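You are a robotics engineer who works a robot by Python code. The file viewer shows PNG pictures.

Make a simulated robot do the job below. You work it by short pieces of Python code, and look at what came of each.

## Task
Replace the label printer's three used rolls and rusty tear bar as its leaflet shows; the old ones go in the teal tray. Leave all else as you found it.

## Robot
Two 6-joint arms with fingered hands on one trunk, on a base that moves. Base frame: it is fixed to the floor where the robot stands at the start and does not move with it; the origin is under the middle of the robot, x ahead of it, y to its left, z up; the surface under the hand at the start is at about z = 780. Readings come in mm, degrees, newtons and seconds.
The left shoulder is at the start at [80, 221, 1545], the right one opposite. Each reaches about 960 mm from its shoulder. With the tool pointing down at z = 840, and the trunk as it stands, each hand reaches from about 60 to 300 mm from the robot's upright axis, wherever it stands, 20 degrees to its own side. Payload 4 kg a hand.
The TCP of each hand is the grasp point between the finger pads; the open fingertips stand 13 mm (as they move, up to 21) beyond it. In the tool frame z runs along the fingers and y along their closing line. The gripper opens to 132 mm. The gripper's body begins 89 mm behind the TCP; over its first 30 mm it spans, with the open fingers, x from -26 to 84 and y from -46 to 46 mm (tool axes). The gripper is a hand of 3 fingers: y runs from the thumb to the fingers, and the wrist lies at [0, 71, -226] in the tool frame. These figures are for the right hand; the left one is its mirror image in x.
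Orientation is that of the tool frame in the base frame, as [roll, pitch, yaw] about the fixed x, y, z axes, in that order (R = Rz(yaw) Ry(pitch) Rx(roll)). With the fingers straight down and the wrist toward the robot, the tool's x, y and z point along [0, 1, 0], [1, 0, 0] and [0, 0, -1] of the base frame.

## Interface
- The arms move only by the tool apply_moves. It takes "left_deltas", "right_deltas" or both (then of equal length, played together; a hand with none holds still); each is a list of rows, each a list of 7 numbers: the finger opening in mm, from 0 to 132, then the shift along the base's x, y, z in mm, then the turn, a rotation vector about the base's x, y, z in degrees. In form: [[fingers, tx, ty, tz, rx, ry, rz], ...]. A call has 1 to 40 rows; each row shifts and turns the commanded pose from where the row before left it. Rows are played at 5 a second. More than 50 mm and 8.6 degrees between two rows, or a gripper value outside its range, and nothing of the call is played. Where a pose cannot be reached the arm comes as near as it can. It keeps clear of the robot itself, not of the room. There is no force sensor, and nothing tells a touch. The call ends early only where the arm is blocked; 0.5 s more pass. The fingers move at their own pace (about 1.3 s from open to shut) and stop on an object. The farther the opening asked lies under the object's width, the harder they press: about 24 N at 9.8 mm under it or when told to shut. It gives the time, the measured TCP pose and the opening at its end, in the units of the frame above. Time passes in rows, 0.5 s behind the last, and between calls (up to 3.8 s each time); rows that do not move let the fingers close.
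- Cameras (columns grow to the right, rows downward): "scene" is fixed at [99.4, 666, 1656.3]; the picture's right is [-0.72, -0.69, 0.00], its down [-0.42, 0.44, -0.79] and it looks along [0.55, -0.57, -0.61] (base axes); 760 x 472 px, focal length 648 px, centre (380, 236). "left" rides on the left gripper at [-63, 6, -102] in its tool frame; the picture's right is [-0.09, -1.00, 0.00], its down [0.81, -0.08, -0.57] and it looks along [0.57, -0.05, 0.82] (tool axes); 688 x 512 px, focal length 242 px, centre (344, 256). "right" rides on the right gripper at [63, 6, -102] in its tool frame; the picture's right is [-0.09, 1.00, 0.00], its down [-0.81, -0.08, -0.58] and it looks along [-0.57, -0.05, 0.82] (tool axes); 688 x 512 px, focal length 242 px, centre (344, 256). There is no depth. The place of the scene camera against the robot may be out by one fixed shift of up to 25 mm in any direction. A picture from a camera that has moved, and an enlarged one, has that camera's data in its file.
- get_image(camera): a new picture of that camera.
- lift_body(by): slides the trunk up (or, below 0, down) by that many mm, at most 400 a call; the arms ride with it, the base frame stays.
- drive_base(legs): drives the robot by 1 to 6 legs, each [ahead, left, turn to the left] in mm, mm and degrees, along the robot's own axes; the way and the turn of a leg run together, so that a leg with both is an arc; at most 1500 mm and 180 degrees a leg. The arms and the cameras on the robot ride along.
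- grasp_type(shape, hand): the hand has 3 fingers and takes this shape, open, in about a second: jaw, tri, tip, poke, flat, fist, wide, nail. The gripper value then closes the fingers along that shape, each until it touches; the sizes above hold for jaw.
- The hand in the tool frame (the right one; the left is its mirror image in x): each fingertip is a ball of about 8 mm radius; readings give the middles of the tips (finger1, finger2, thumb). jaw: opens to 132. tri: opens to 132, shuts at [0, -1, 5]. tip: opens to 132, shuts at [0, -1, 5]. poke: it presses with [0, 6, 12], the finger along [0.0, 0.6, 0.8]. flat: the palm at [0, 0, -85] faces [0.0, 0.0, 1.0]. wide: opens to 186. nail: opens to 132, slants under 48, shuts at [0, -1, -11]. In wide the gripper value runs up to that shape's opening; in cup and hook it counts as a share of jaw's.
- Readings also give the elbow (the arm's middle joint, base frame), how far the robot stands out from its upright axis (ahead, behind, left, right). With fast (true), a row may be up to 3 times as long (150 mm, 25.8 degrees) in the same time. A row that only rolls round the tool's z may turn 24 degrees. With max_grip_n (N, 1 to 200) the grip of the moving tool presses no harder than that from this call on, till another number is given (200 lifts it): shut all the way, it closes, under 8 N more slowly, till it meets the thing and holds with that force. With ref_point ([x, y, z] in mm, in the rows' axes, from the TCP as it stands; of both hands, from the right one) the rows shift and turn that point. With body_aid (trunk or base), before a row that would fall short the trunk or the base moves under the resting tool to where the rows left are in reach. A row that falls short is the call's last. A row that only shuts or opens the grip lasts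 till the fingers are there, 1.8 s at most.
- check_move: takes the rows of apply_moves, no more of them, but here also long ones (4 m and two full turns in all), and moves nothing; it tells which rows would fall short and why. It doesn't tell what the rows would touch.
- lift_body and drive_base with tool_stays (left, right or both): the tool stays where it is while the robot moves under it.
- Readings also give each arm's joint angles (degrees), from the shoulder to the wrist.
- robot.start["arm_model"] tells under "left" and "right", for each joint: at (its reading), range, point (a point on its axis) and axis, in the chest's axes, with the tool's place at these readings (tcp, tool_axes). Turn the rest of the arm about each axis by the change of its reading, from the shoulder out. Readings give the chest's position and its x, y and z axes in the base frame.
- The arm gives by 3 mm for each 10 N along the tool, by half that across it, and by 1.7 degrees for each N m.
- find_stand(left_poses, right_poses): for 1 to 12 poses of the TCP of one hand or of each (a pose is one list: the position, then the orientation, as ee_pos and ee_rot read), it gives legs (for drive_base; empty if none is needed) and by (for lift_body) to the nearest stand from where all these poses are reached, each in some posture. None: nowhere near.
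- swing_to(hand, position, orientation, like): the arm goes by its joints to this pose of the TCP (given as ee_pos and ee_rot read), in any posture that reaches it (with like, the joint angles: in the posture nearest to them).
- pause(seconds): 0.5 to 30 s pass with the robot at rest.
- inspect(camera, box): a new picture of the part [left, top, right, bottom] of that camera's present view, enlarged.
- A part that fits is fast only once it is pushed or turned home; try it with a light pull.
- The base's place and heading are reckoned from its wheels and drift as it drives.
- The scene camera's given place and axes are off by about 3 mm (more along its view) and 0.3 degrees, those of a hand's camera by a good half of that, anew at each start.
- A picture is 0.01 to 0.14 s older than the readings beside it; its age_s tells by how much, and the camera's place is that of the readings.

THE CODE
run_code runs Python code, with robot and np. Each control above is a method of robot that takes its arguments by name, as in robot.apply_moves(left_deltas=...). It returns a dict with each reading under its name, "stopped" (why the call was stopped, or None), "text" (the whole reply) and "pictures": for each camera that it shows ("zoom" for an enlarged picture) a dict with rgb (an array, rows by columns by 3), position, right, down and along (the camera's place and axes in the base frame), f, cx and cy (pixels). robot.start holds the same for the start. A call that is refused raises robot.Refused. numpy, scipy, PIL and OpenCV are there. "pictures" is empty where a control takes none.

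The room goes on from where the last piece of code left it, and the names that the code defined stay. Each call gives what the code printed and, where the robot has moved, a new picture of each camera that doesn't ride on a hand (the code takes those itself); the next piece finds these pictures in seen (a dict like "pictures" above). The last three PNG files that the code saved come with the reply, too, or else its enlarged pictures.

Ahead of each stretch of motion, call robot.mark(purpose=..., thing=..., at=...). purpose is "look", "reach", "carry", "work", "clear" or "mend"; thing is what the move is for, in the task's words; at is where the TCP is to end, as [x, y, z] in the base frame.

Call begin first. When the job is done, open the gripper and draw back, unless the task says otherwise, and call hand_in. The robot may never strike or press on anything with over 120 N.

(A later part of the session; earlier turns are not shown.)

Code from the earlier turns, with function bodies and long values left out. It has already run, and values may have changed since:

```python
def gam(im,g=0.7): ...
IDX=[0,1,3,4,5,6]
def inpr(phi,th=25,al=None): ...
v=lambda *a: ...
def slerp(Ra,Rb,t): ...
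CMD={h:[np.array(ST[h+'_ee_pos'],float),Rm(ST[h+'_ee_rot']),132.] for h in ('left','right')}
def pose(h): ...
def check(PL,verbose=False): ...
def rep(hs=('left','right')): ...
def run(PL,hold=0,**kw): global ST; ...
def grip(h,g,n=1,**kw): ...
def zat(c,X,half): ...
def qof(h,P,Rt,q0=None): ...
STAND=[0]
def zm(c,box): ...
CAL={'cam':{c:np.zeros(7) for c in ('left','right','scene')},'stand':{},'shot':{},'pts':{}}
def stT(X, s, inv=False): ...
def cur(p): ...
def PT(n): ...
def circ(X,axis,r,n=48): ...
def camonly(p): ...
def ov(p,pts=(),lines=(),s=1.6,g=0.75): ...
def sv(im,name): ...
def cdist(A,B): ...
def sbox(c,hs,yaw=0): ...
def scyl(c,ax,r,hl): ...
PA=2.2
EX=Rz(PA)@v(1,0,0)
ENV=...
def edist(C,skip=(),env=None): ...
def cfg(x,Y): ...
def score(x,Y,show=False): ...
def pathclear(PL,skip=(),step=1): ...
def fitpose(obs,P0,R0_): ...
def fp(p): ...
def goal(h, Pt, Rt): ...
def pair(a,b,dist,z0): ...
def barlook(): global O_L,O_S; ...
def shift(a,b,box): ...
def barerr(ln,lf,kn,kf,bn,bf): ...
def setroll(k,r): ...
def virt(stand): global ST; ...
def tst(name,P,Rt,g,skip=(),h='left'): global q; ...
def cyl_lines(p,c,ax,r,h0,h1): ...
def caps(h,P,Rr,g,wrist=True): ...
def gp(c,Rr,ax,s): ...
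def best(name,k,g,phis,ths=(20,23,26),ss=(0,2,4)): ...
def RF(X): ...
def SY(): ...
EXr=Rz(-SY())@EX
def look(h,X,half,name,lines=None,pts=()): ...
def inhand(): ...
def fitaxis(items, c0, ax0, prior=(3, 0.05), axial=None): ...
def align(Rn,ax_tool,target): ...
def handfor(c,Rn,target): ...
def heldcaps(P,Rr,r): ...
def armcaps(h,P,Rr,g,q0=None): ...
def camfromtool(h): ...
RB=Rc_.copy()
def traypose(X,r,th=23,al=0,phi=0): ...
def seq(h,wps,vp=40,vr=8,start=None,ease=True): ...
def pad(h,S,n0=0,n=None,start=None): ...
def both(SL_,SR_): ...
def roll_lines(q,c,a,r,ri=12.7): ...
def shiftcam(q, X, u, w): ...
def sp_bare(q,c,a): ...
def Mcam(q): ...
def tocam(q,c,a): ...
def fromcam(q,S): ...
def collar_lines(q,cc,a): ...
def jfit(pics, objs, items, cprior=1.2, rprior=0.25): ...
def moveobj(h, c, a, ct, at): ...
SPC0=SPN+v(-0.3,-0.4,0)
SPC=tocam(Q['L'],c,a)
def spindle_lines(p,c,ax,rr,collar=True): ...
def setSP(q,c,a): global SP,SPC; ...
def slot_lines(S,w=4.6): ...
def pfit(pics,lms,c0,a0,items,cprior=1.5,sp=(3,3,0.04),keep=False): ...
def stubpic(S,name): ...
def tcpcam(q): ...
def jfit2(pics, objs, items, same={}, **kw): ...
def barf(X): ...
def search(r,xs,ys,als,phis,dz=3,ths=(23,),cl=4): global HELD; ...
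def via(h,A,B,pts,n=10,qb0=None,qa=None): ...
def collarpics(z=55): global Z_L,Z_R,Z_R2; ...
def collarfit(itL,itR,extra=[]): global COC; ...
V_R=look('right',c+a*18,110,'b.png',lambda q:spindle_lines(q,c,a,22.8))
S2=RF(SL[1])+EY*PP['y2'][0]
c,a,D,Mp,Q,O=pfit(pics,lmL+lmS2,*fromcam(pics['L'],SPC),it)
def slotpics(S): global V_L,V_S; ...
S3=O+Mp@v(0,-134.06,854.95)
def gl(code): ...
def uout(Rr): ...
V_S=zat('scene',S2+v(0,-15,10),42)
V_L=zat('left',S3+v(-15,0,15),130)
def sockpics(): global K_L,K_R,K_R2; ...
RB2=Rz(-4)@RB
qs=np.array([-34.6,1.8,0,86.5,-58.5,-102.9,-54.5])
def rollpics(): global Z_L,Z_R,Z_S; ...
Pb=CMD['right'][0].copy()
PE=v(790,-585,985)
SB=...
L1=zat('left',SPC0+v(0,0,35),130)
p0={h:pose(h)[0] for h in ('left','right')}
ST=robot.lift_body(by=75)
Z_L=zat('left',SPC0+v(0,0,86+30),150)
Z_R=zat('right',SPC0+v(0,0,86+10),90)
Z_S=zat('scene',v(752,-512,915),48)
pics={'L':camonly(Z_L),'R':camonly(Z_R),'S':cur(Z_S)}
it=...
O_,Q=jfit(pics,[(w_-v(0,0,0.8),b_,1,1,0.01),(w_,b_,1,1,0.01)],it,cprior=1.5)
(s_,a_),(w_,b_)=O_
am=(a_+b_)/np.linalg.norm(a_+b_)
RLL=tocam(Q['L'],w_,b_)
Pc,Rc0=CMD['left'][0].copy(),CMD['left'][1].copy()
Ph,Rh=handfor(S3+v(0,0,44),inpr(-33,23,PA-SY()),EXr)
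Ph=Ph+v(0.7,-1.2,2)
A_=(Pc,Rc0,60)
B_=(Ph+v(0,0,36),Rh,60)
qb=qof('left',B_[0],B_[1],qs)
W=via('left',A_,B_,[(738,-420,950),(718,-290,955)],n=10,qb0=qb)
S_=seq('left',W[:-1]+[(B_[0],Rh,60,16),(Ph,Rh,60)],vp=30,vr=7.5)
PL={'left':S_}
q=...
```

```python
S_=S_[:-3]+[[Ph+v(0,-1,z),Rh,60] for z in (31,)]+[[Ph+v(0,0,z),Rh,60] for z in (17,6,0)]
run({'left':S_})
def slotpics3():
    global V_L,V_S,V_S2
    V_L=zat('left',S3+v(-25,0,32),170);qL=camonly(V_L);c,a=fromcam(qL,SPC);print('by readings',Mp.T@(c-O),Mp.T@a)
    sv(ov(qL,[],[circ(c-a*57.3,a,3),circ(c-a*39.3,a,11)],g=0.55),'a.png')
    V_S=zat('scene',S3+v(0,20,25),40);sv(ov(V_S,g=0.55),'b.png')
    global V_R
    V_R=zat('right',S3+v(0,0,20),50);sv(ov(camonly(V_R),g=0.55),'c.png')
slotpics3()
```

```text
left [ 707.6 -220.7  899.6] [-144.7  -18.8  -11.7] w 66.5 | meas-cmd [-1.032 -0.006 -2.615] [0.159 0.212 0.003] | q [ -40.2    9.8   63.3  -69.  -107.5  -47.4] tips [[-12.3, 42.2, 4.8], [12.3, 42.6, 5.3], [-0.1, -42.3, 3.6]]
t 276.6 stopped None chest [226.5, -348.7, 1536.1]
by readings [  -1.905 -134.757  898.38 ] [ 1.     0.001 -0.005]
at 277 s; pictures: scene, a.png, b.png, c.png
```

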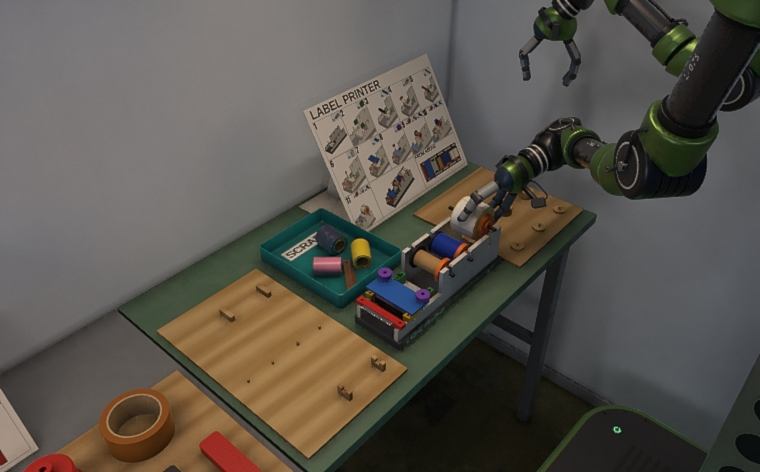

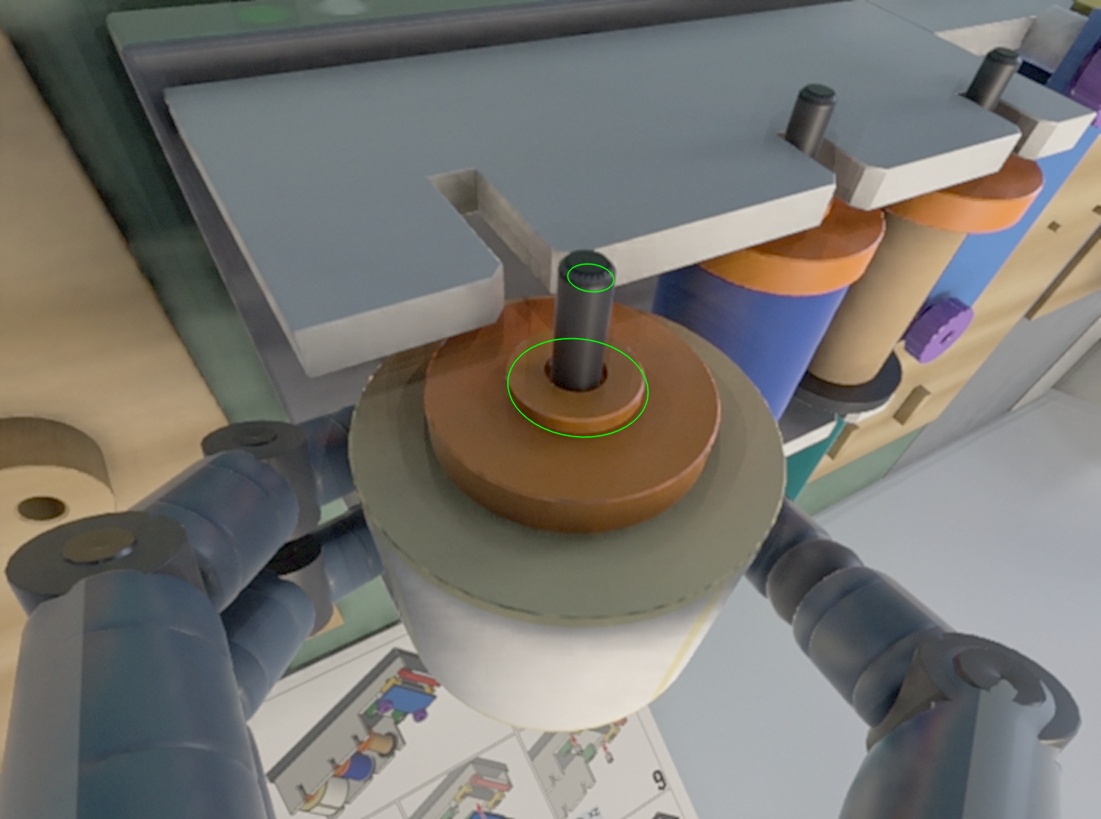

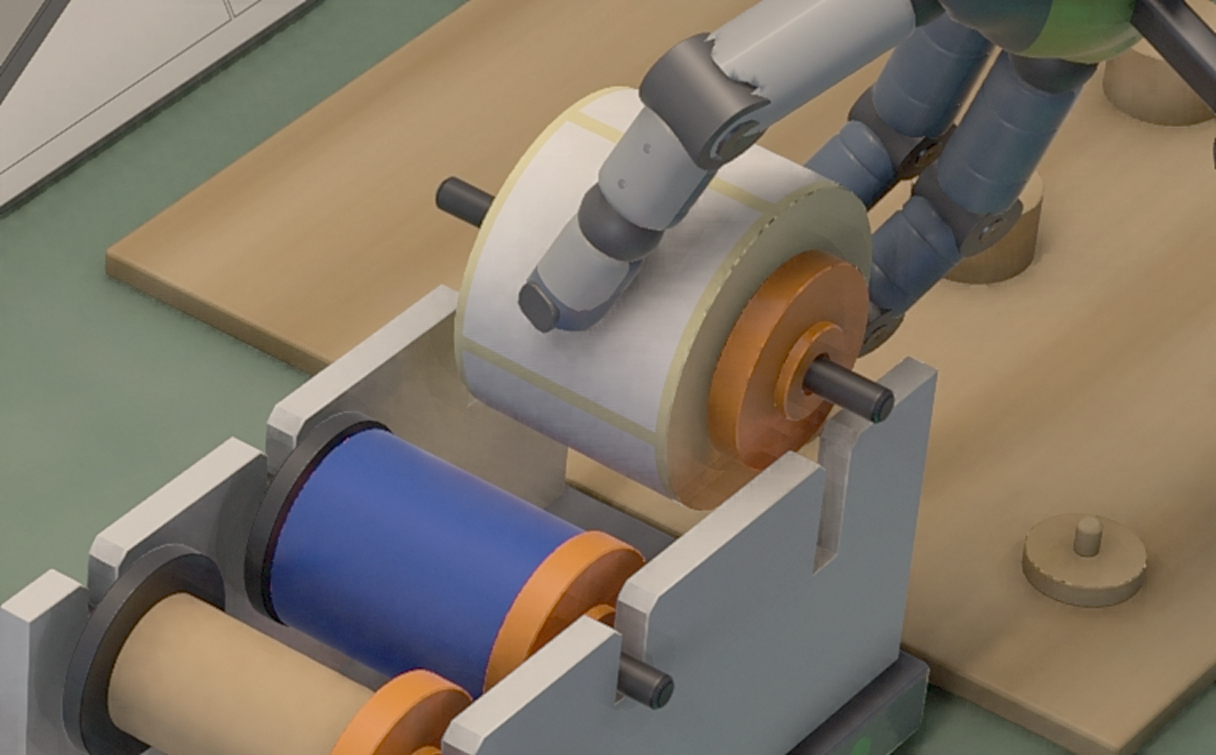

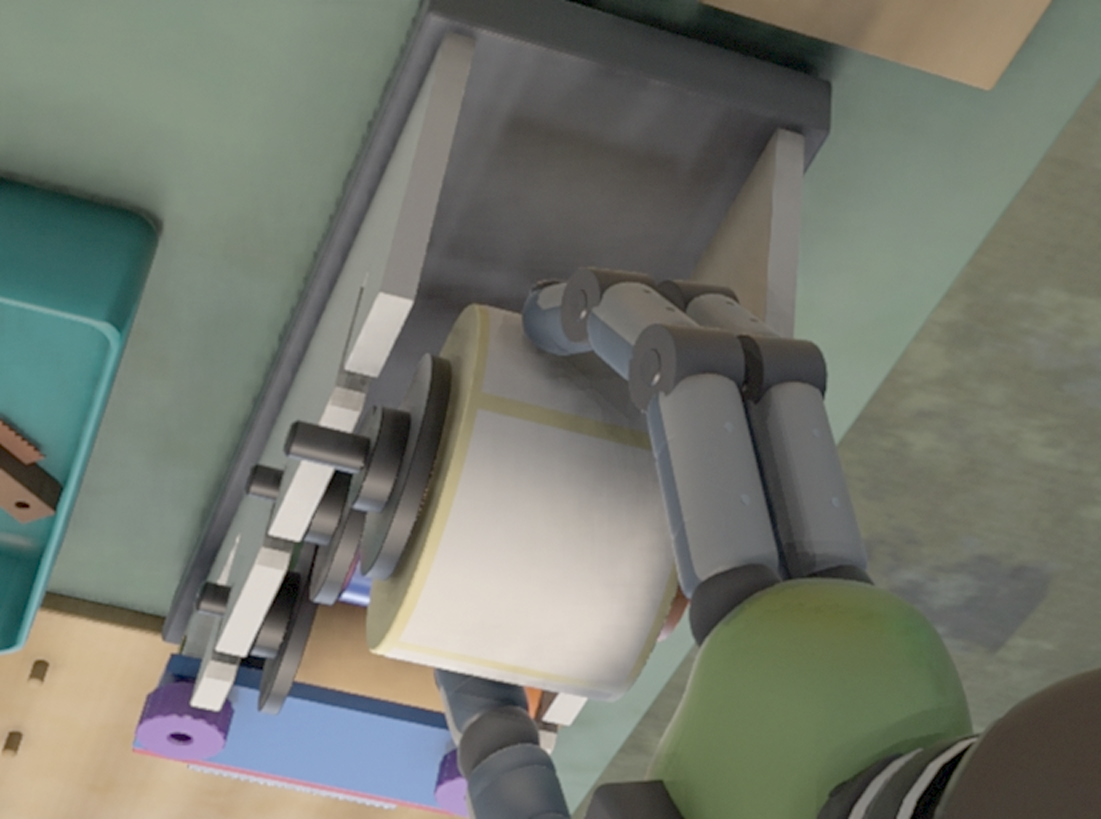

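```python
lmL3=[('L',429,177,'-g-t,y3-w,zb3'),('L',476,168,'-g-t,y3+w,zb3'),('L',489,279,'-g-t,y3-w-ch,zt'),('L',822,224,'-g,y2-w-ch,zt'),('L',884,171,'-g-t,y2+w+ch,zt'),('L',868,211,'-g,y2+w+ch,zt'),('L',1019,134,'-g-t,-w-ch,zt'),('L',997,172,'-g,-w-ch,zt'),('L',1058,123,'-g-t,w+ch,zt'),('L',1035,159,'-g,w+ch,zt'),('L',1095,112,'-g-t,yF,zt'),('L',1073,148,'-g,yF,zt')]
lmS3=[('S',820,467,'-g-t,y3+w+ch,zt'),('S',790,451,'-g,y3+w+ch,zt'),('S',813,573,'-g-t,y3+w,zb3'),('S',838,552,'-g-t,y3-w,zb3'),('S',659,597,'-g-t,y2-w-ch,zt'),('S',628,580,'-g,y2-w-ch,zt'),('S',614,631,'-g-t,y2+w+ch,zt'),('S',585,615,'-g,y2+w+ch,zt'),('S',234,436,'g+t,y2+w+ch,zt'),('S',262,453,'g,y2+w+ch,zt'),('S',277,404,'g+t,y2-w-ch,zt'),('S',442,285,'g+t,y3+w+ch,zt'),('S',53,569,'g+t,w+ch,zt'),('S',97,536,'g+t,-w-ch,zt')]
lmR3=[('R',345,371,'g+t,y3-w-ch,zt'),('R',378,377,'g,y3-w-ch,zt'),('R',329,405,'g+t,y3+w+ch,zt'),('R',361,410,'g,y3+w+ch,zt'),('R',269,535,'g+t,y2-w-ch,zt'),('R',300,542,'g,y2-w-ch,zt'),('R',217,650,'g+t,-w-ch,zt'),('R',246,657,'g,-w-ch,zt'),('R',191,704,'g+t,yF,zt'),('R',220,710,'g,yF,zt')]
qL=camonly(V_L);c0,a0=fromcam(qL,SPC)
items=[('L',587,265,'pt',-57.3,0),('L',424,400,'circ',-36.2,24),('L',721,405,'circ',-36.2,24),('L',580,501,'circ',-36.1,24),('L',580,423,'circ',-39.1,11),
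('S',883,405,'pt',-57.3,0),('S',436,195,'circ',57.3,3.6),('S',470,185,'side',52,4),('S',708,400,'circ',-29.2,24),
('R',285,447,'circ',57.3,3.6),('R',330,428,'side',48,4),('R',320,463,'side',48,4),('R',376,406,'circ',40,11),('R',356,505,'circ',40,11),('R',428,355,'circ',32.8,23.9),('R',362,570,'circ',32.8,23.9)]
c,a,D,Mp_,Q,O_=pfit({'L':qL,'S':V_S,'R':camonly(V_R)},lmL3+lmS3+lmR3,c0,a0,items)
```

```text
res [-1.  3. -1.  2.  3. -0. -5.  1.  2. -1. -1. -2.  1. -1. -0. -2.  0. -0. -1. -0.  2.  0. -1. -1.  0. -0.  0.  1.  1.  1.  0.  2. -2. -0. -2.  1. -1.  0. -3.
  0. -0. -1.  0. -3.  1. -0.  3. -2. -2. -2.  0. -3.  0. -3. -0. -1. -0. -1. -0.  2.  1. -1.  1. -1.  0.  1.  0. -0.  1.  2.  0.  2. -0. -1.  1.  1. -3. -0.
  2.  6.  1.  0.  0.  0. -0. -2. -2. -4.  0.  2.] 
cams [ 1.4 -1.1  0.3 -1.7 -1.6  6.   1.6 -0.1  0.6] {'g': 41.46, 't': 7.69, 'yF': 23.78, 'w': 4.56, 'zt': 881.46, 'zb': 860.61, 'ch': 2.97, 'y2': -60.13, 'y3': -133.92, 'zb3': 850.98, 'yaw': 0.08}
spindle in printer frame [  -0.71 -134.65  896.74] axis [ 1.    -0.004  0.012] near stub [ -45.71 -134.48  896.21] far stub [  44.28 -134.81  897.27]
at 277 s; pictures: none, as the robot has not moved
```

```python
setSP(Q['L'],c,a)
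Pc,Rc0=CMD['left'][0].copy(),CMD['left'][1].copy()
Rl=align(np.eye(3),a,(a+EXr)/np.linalg.norm(a+EXr))@Rc0
run({'left':[[Pc+v(0.6,0.6,0)*min(1,-z/3)+v(0,0,z),Rl,60] for z in (-3,-8,-12,-15)]})
slotpics3()
```

```text
SP (array([1.866, 1.168, 4.147]), array([ 0.925, -0.012,  0.379]))
left [ 707.7 -220.4  887.6] [-145.1  -18.4  -11.7] w 66.5 | meas-cmd [-1.532 -0.306  0.385] [-0.122  0.344 -0.189] | q [ -39.9   10.9   59.5  -68.  -106.1  -45.2] tips [[-12.3, 42.2, 4.8], [12.3, 42.6, 5.3], [-0.1, -42.3, 3.6]]
t 277.7 stopped None chest [226.5, -348.7, 1536.1]
by readings [   0.414 -133.627  882.799] [ 1.    -0.001  0.006]
at 278 s; pictures: scene, a.png, b.png, c.png
```

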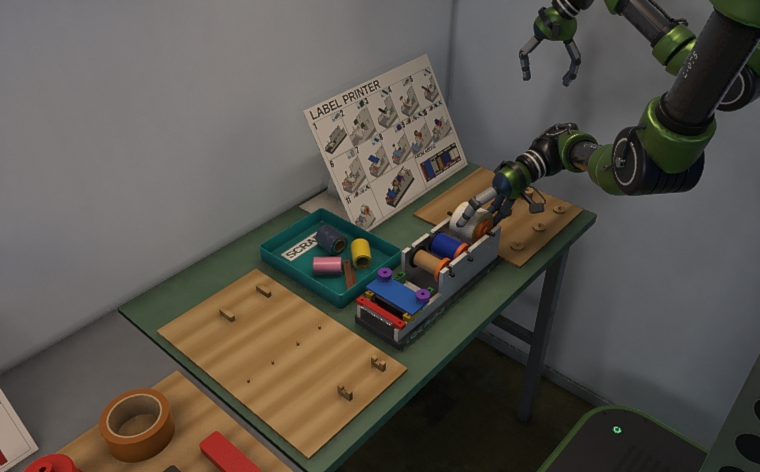

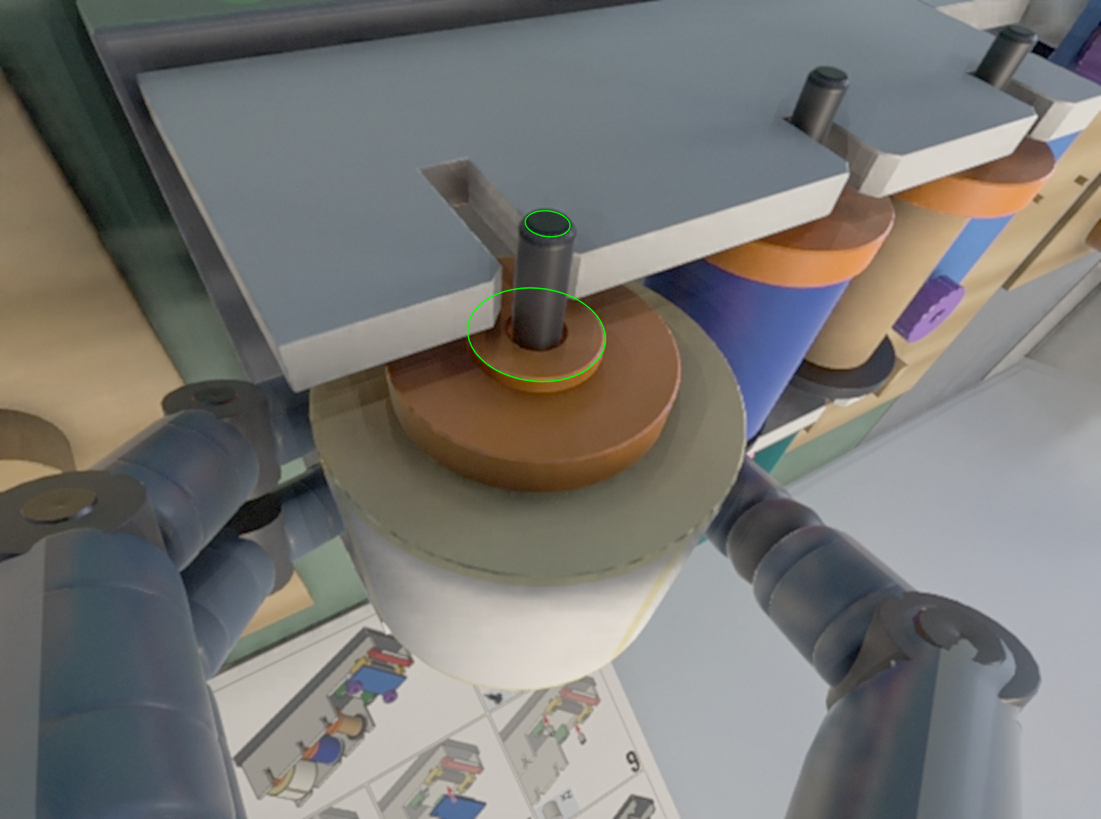

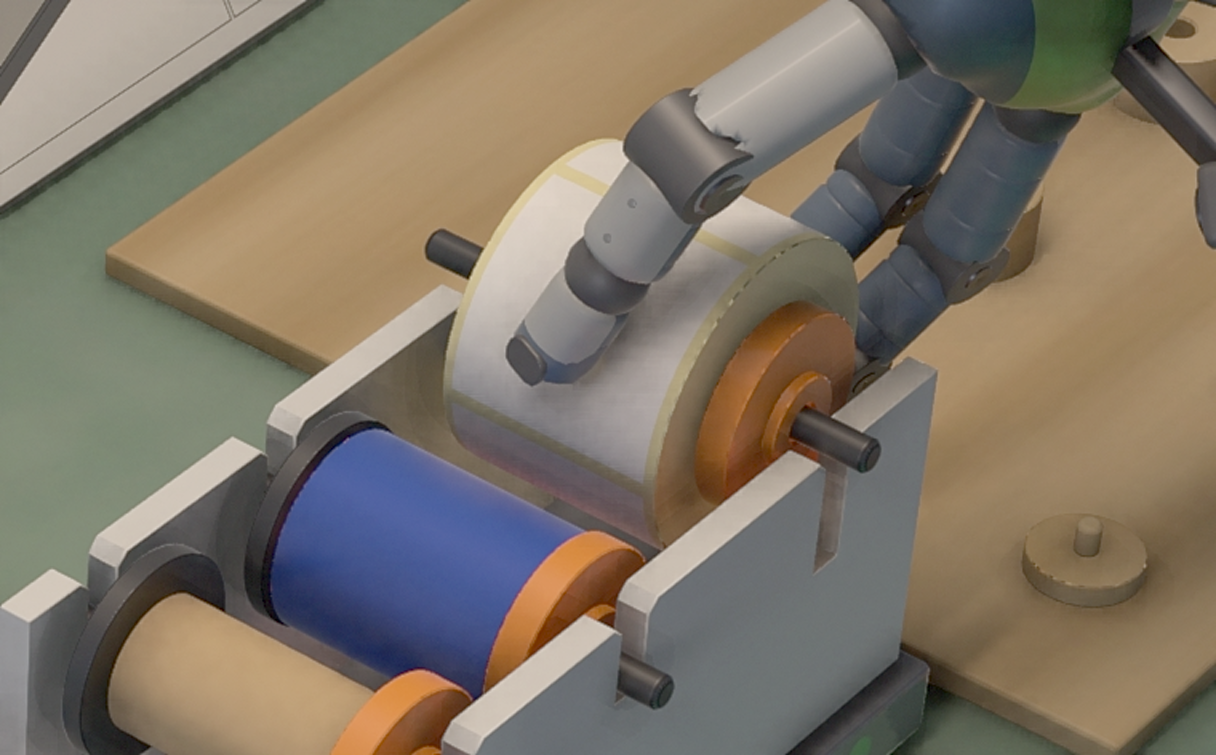

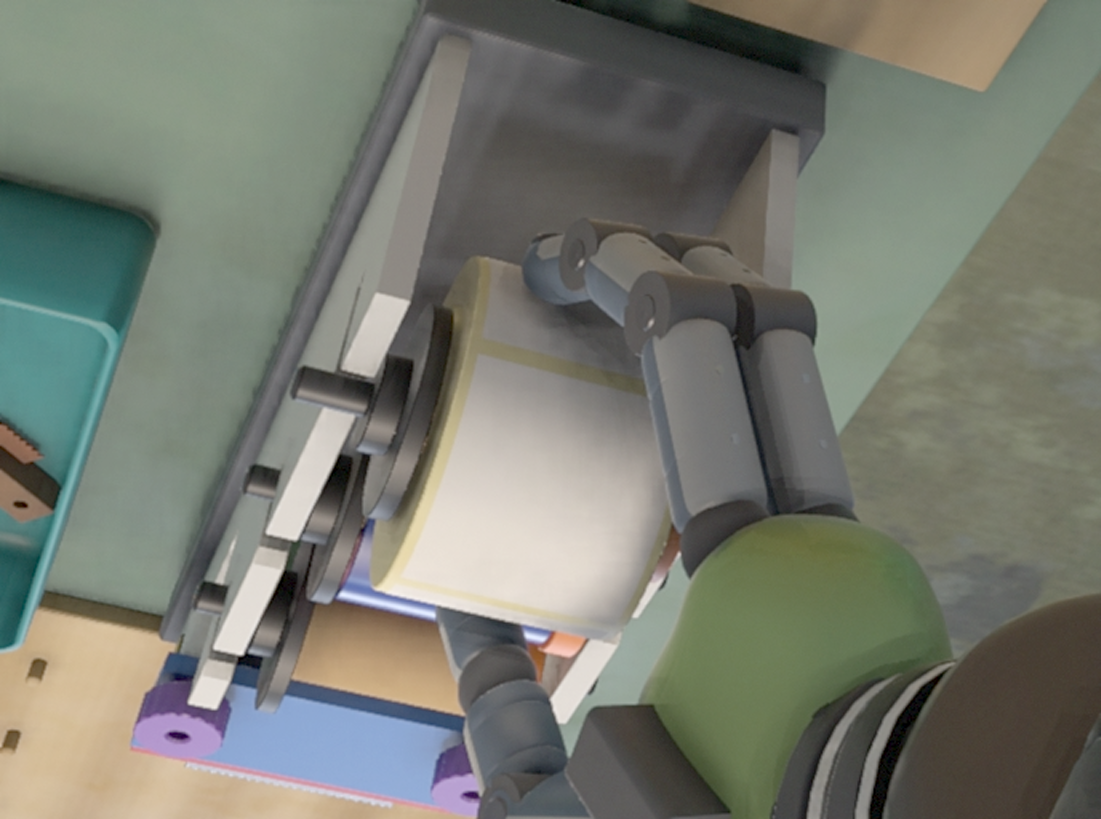

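```python
Pc=CMD['left'][0].copy()
run({'left':seq('left',[(Pc+v(0,-0.2,-28.8),Rl,60)],vp=7)})
slotpics3()
HELD=[None];setroll(3,37.3);ENV['roll3']=scyl(stT(S3-v(0,0,0.9),CAL['stand'][STAND[0]]),EX,37.3,27.7)
P_,R_=pose('left')
for g in (74,78,80,84):
    Cs,q,m=armcaps('left',P_,R_,g);print(g,edist(Cs,('roll3',)),edist(Cs,env={'r':ENV['roll3']}))
```

```text
left [ 708.4 -220.5  857.2] [-145.1  -18.4  -11.7] w 66.5 | meas-cmd [-0.832 -0.206 -1.215] [-0.122  0.344 -0.189] | q [ -39.9   14.2   49.5  -66.3 -103.5  -38.6] tips [[-12.3, 42.2, 4.8], [12.3, 42.6, 5.3], [-0.1, -42.3, 3.6]]
t 279.1 stopped None chest [226.6, -348.7, 1536.1]
by readings [   1.031 -133.61   853.879] [ 1.    -0.     0.007]
74 [(5.7, 'roll2', 'th_dist'), (13.4, 'wallN', 'fb_dip'), (17.8, 'pbase', 'fb_dist')] [(-1.0, 'r', 'fa_dist')]
78 [(4.6, 'roll2', 'th_dist'), (14.1, 'wallN', 'fb_dip'), (16.7, 'pbase', 'fb_dist')] [(1.0, 'r', 'fa_dist')]
80 [(4.0, 'roll2', 'th_dist'), (14.5, 'wallN', 'fb_dip'), (16.2, 'pbase', 'fb_dist')] [(2.0, 'r', 'fa_dist')]
84 [(3.0, 'roll2', 'th_dist'), (15.1, 'pbase', 'fb_dist'), (15.2, 'wallN', 'fb_dip')] [(4.0, 'r', 'fa_dist')]
at 279 s; pictures: scene, a.png, b.png, c.png
```

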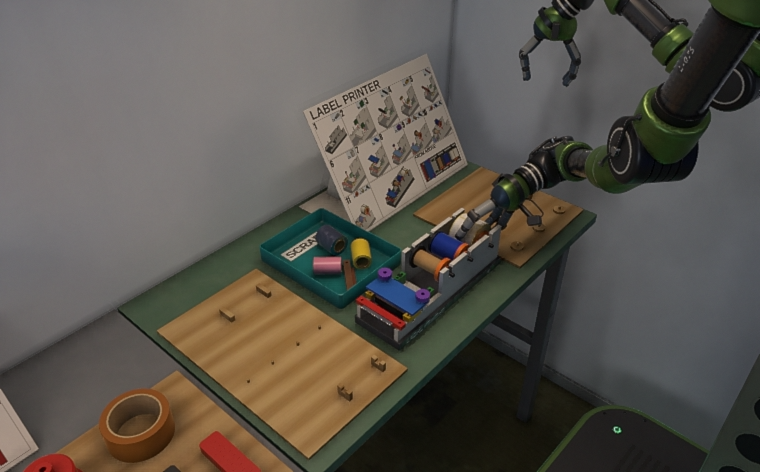

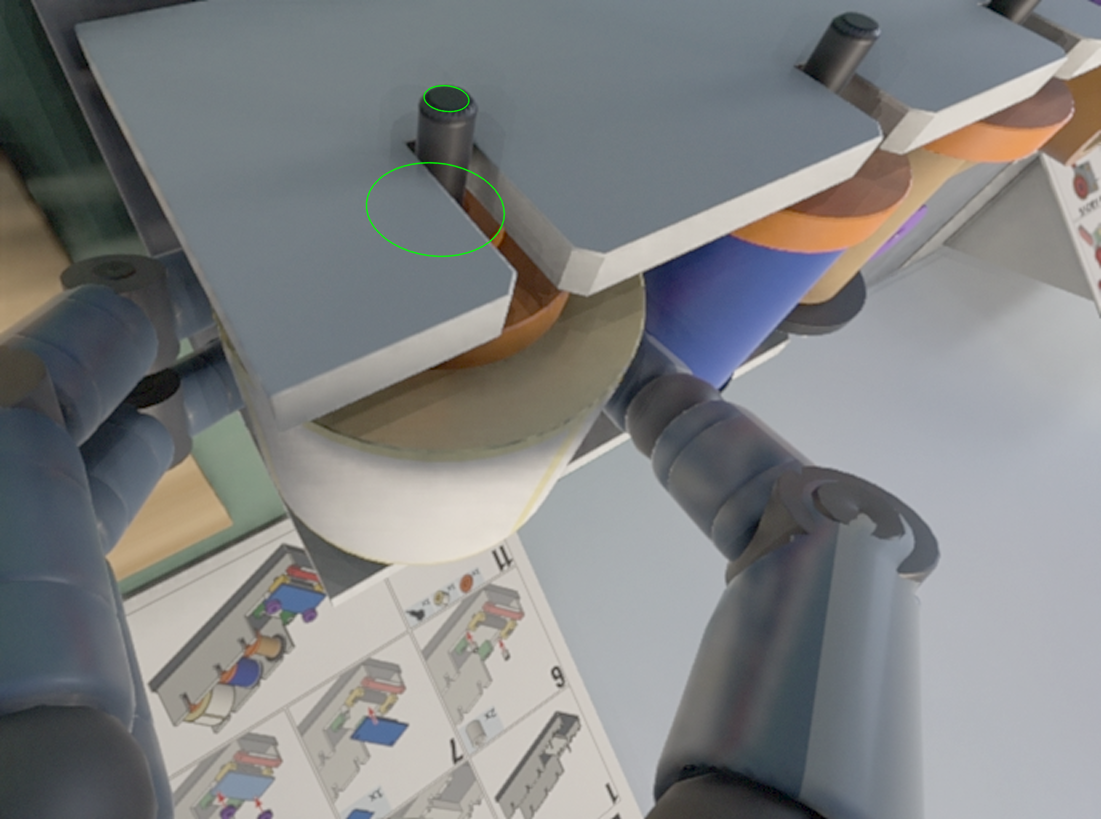

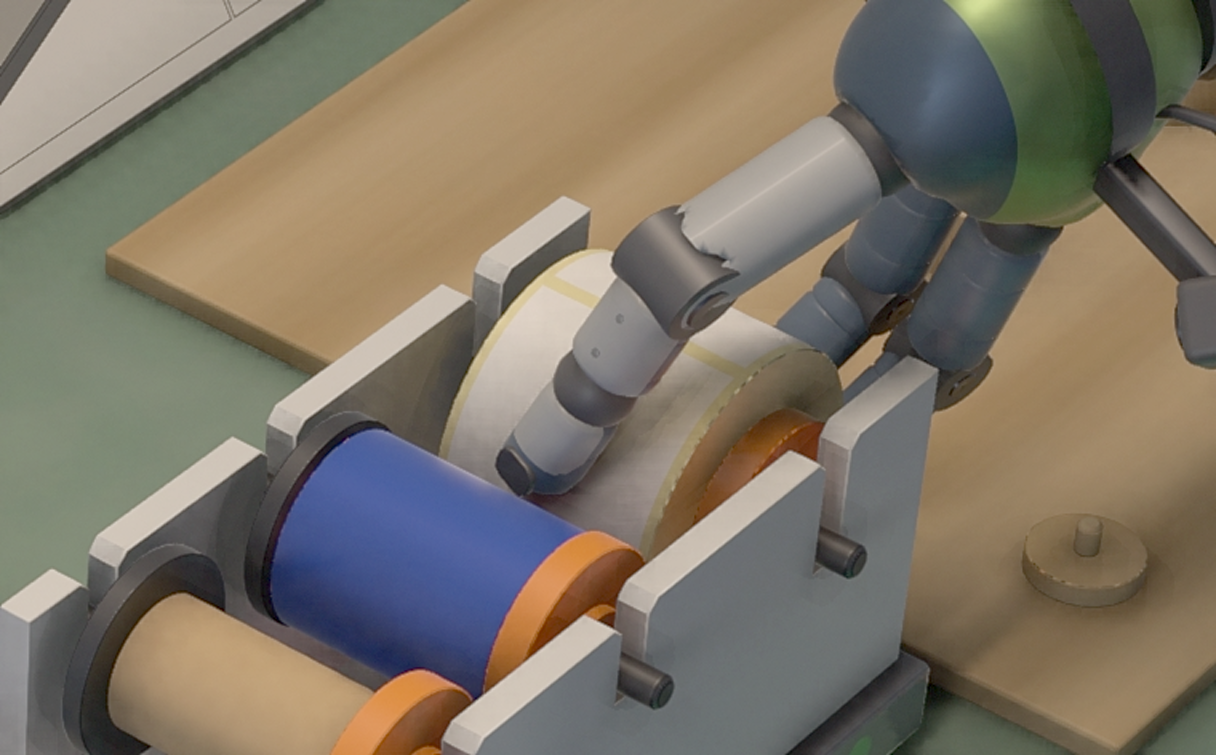

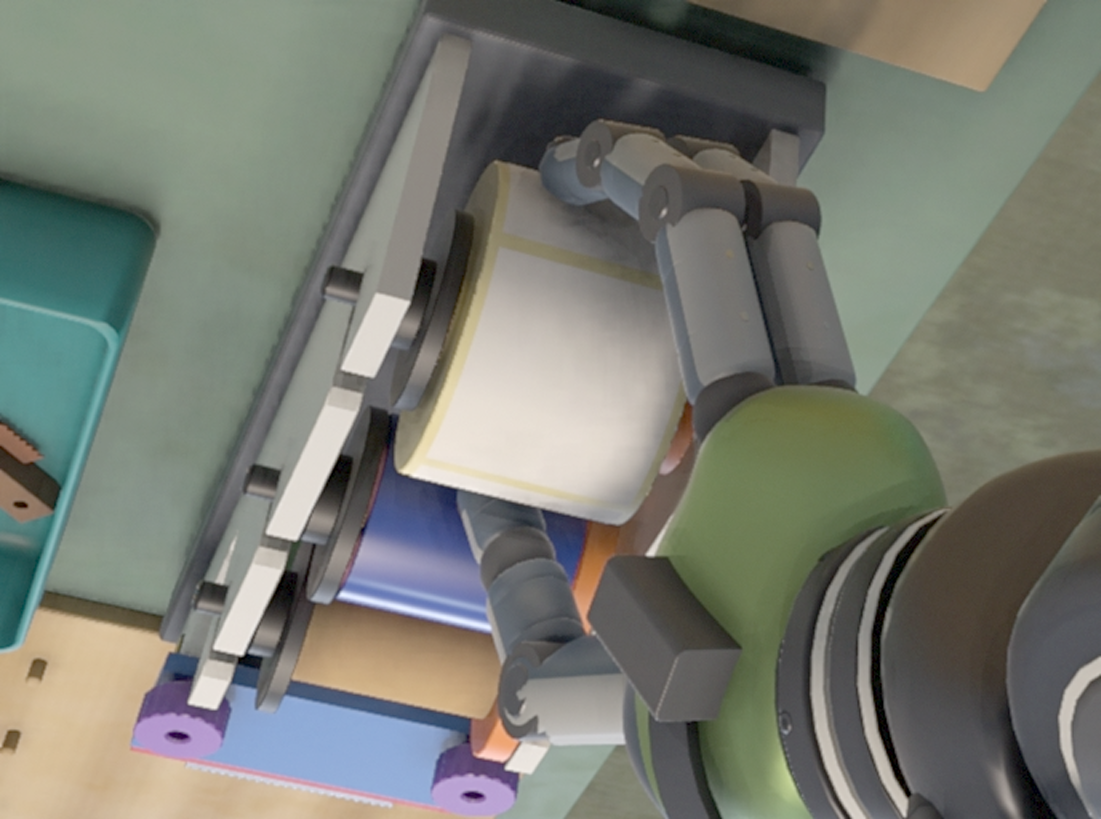

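```python
Pc,Rc0=CMD['left'][0].copy(),CMD['left'][1].copy();u_=uout(Rc0)
PF=v(640,-200,1010);RF_=inpr(-8,30,2)
S_=[[Pc+u_*7,Rc0,80],[Pc+u_*20,Rc0,82]]+seq('left',[(Pc+u_*70,Rc0,88,25),(PF,RF_,90)],vp=30,start=[Pc+u_*20,Rc0,82])
PL={'left':S_};check(PL);pathclear(PL)
q=np.array(ST['left_joint angles'])
for s in S_:
    Cs,q,m=armcaps('left',s[0],s[1],s[2],q);print(s[0],q[IDX].round(0),edist(Cs)[:2])
```

```text
left 10 rows; min margin 4.5 end [ -37.147  -14.178  115.489  -56.893 -105.686  -56.143]
every row is in reach
left fingertips at the last pose, as now bent (base frame): [[632.0, -240.0, 992.0], [653.0, -242.0, 1004.0], [640.0, -157.0, 1011.0]]
{'left': (0.9, 'roll3', 'fb_dist', 0), 'arms': (np.float64(107.0), 'wrist', 'elbow', 4)}
[ 709.343 -224.085  864.299] [ -40.   15.   50.  -66. -104.  -39.] [(0.9, 'roll3', 'fb_dist'), (10.7, 'roll2', 'th_dist')]
[ 709.549 -231.125  875.225] [ -41.   14.   52.  -67. -105.  -41.] [(4.0, 'roll3', 'fb_dist'), (22.5, 'roll2', 'th_dist')]
[ 709.761 -238.386  886.493] [ -41.   14.   55.  -67. -107.  -43.] [(10.1, 'roll3', 'fb_dist'), (27.0, 'wallN', 'fb_dist')]
[ 708.637 -250.931  909.942] [ -43.   13.   61.  -67. -110.  -47.] [(27.0, 'roll3', 'fb_dist'), (35.0, 'wallN', 'fb_dist')]
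[ 697.951 -247.911  933.521] [ -43.    8.   74.  -67. -111.  -51.] [(33.2, 'wallN', 'fb_dist'), (37.7, 'roll3', 'fb_dist')]
[ 683.476 -235.974  952.674] [ -42.    1.   86.  -65. -110.  -54.] [(39.2, 'wallN', 'fb_dist'), (46.4, 'roll3', 'fb_dist')]
[ 668.984 -223.983  971.783] [ -41.   -4.   97.  -63. -109.  -55.] [(57.5, 'wallN', 'fb_dist'), (62.8, 'roll3', 'fb_dist')]
[ 654.492 -211.991  990.891] [ -39.   -9.  107.  -60. -108.  -56.] [(80.7, 'wallN', 'fb_dist'), (83.8, 'roll3', 'fb_dist')]
[ 644.348 -203.597 1004.267] [ -38.  -13.  113.  -58. -106.  -56.] [(98.7, 'wallN', 'fb_dist'), (100.3, 'roll3', 'fb_dist')]
[ 640. -200. 1010.] [ -37.  -14.  115.  -57. -106.  -56.] [(106.5, 'wallN', 'fb_dist'), (107.6, 'roll3', 'fb_dist')]
at 279 s; pictures: scene
```

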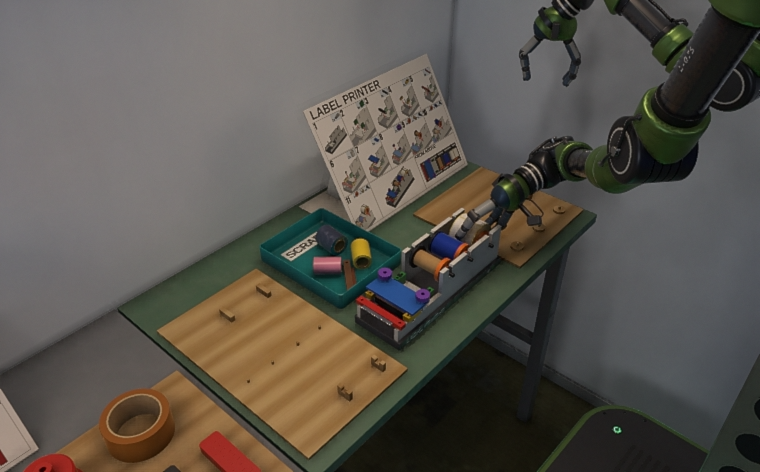

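```python
S_=[[Pc+u_*7,Rc0,81],[Pc+u_*20,Rc0,84]]+seq('left',[(Pc+u_*66+v(0,4,3),slerp(Rc0,RF_,0.25),90,25),(PF,RF_,90)],vp=30,start=[Pc+u_*20,Rc0,84])
PL={'left':S_};check(PL);pathclear({'left':S_[2:]})
robot.mark(purpose='clear',thing='new label roll in the rear slot',at=PF.tolist())
grip('left',81)
run(PL)
Z_S=zat('scene',v(712,-110,850),62);sv(ov(Z_S,g=0.6),'a.png')
Z_L=zat('left',v(712,-130,850),190);sv(ov(camonly(Z_L),g=0.6),'b.png')
Z_R=zat('right',S2+v(0,0,0),60);sv(ov(camonly(Z_R),g=0.6),'c.png')
```

```text
left 10 rows; min margin 7.2 end [ -37.147  -14.178  115.489  -56.893 -105.685  -56.143]
every row is in reach
left fingertips at the last pose, as now bent (base frame): [[632.0, -240.0, 992.0], [653.0, -242.0, 1004.0], [639.0, -157.0, 1011.0]]
{'left': (10.6, 'roll3', 'fb_dist', 0), 'arms': (np.float64(116.2), 'wrist', 'elbow', 2)}
left [ 708.9 -220.7  856.8] [-145.1  -18.4  -11.7] w 80.2 | meas-cmd [-0.332 -0.406 -1.615] [-0.122  0.344 -0.189] | q [ -39.8   14.3   49.1  -66.3 -103.3  -38.5] tips [[-11.9, 47.8, 5.5], [12.0, 48.1, 5.0], [-0.1, -50.5, 3.8]]
t 280.3 stopped None chest [226.3, -348.7, 1536.1]
left [ 638.2 -199.4 1009. ] [-170.8  -29.4   -2.7] w 89.3 | meas-cmd [-1.8  0.6 -1. ] [-0.003  0.279 -0.115] | q [ -38.   -14.6  115.9  -57.  -106.3  -55.9] tips [[-11.4, 53.0, 5.0], [11.6, 53.0, 5.2], [-0.5, -53.8, 4.5]]
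t 282.8 stopped None chest [224.7, -347.3, 1535.6]
at 283 s; pictures: scene, a.png, b.png, c.png
```

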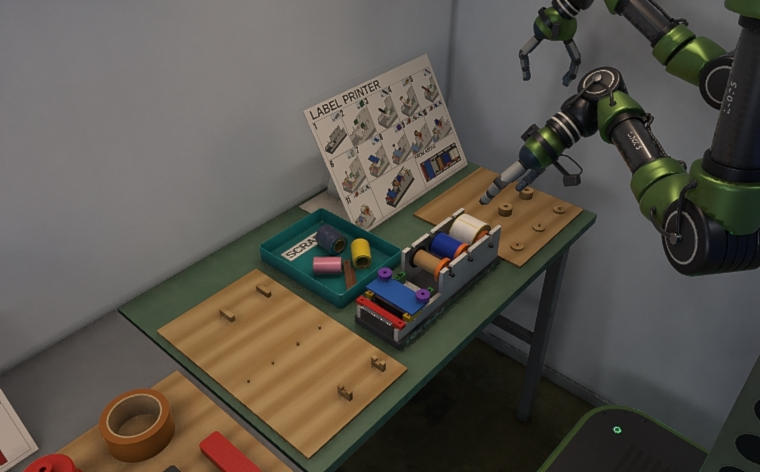

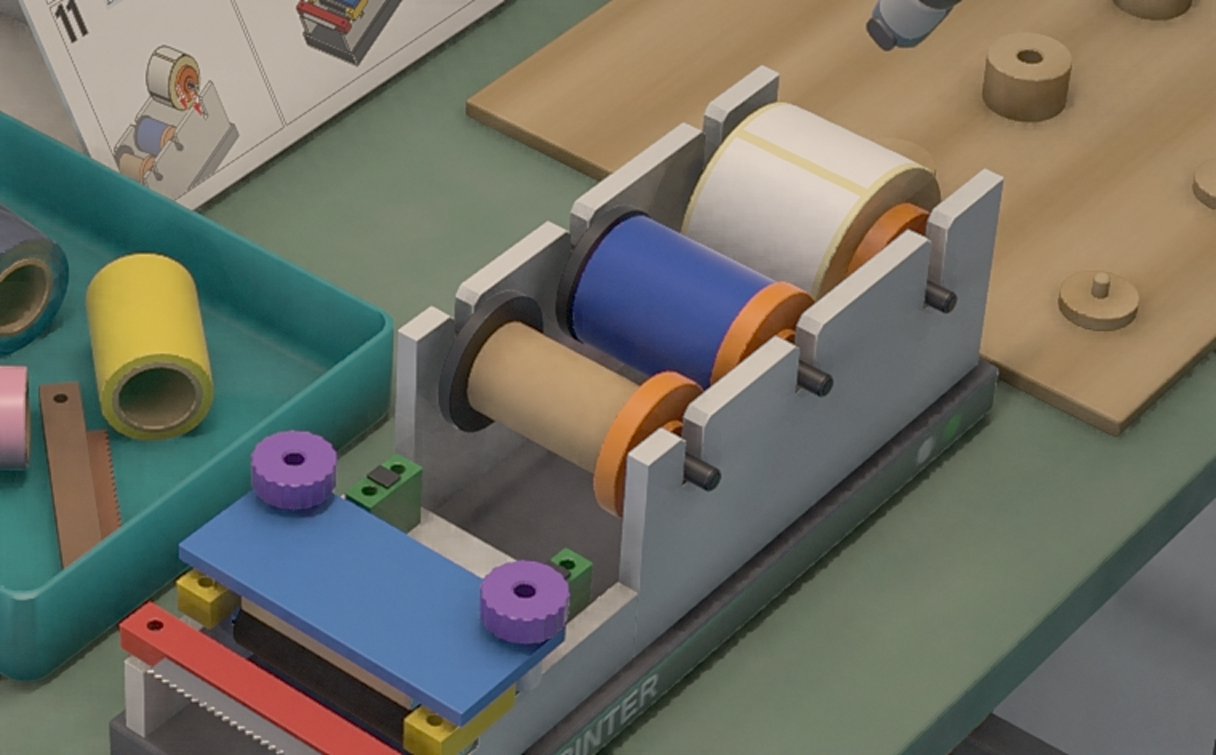

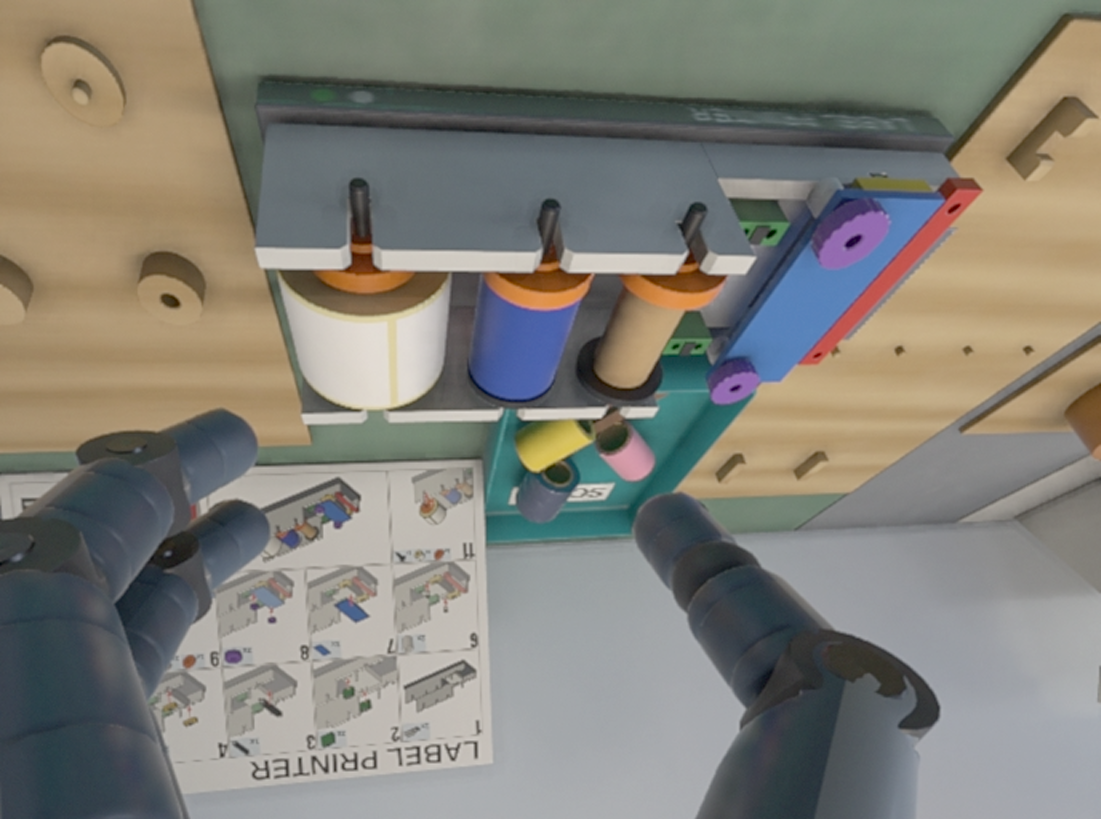

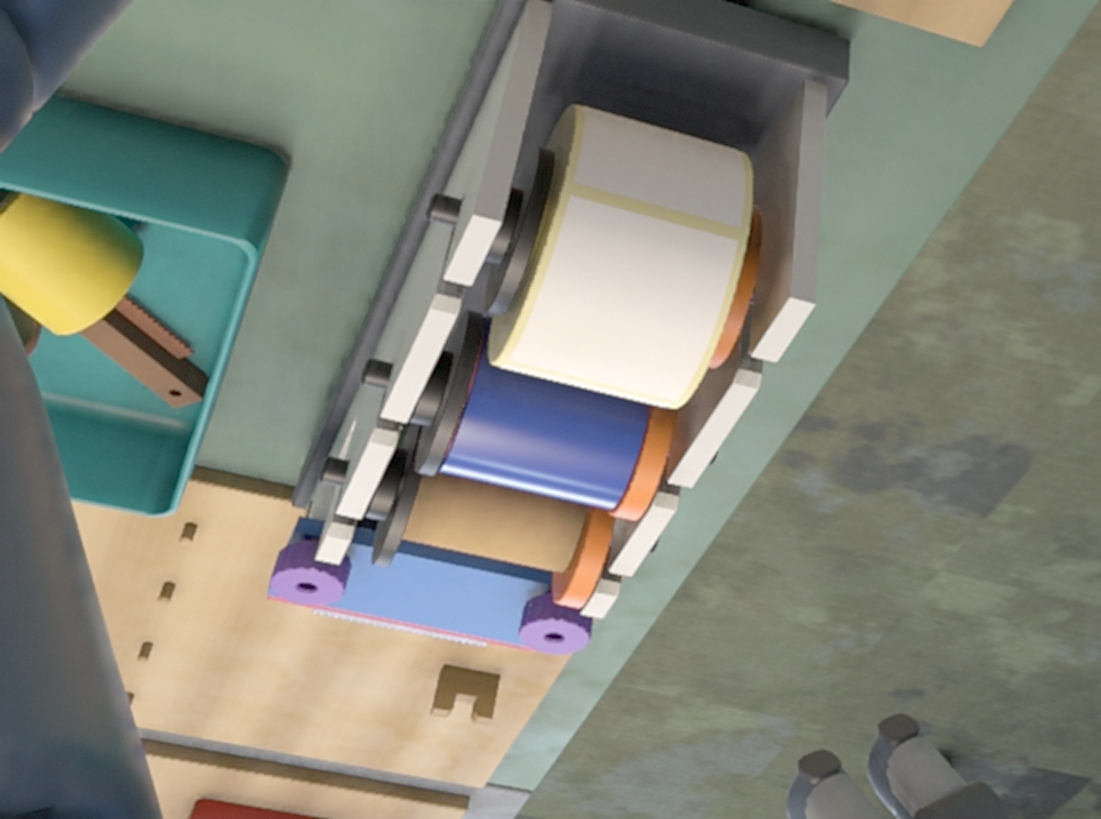

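```python
p0=robot.start['pictures']['scene']['rgb'];p1=robot.get_image(camera='scene')['pictures']['scene']['rgb']
sv(np.vstack([gam(np.asarray(p0),0.7),gam(np.asarray(p1),0.7)]),'a.png')
sv(ov(zm('scene',[345,265,445,352]),g=0.6),'b.png')
sv(ov(zm('scene',[345,128,470,228]),g=0.7),'c.png')
```

```text
at 283 s; pictures: a.png, b.png, c.png
```

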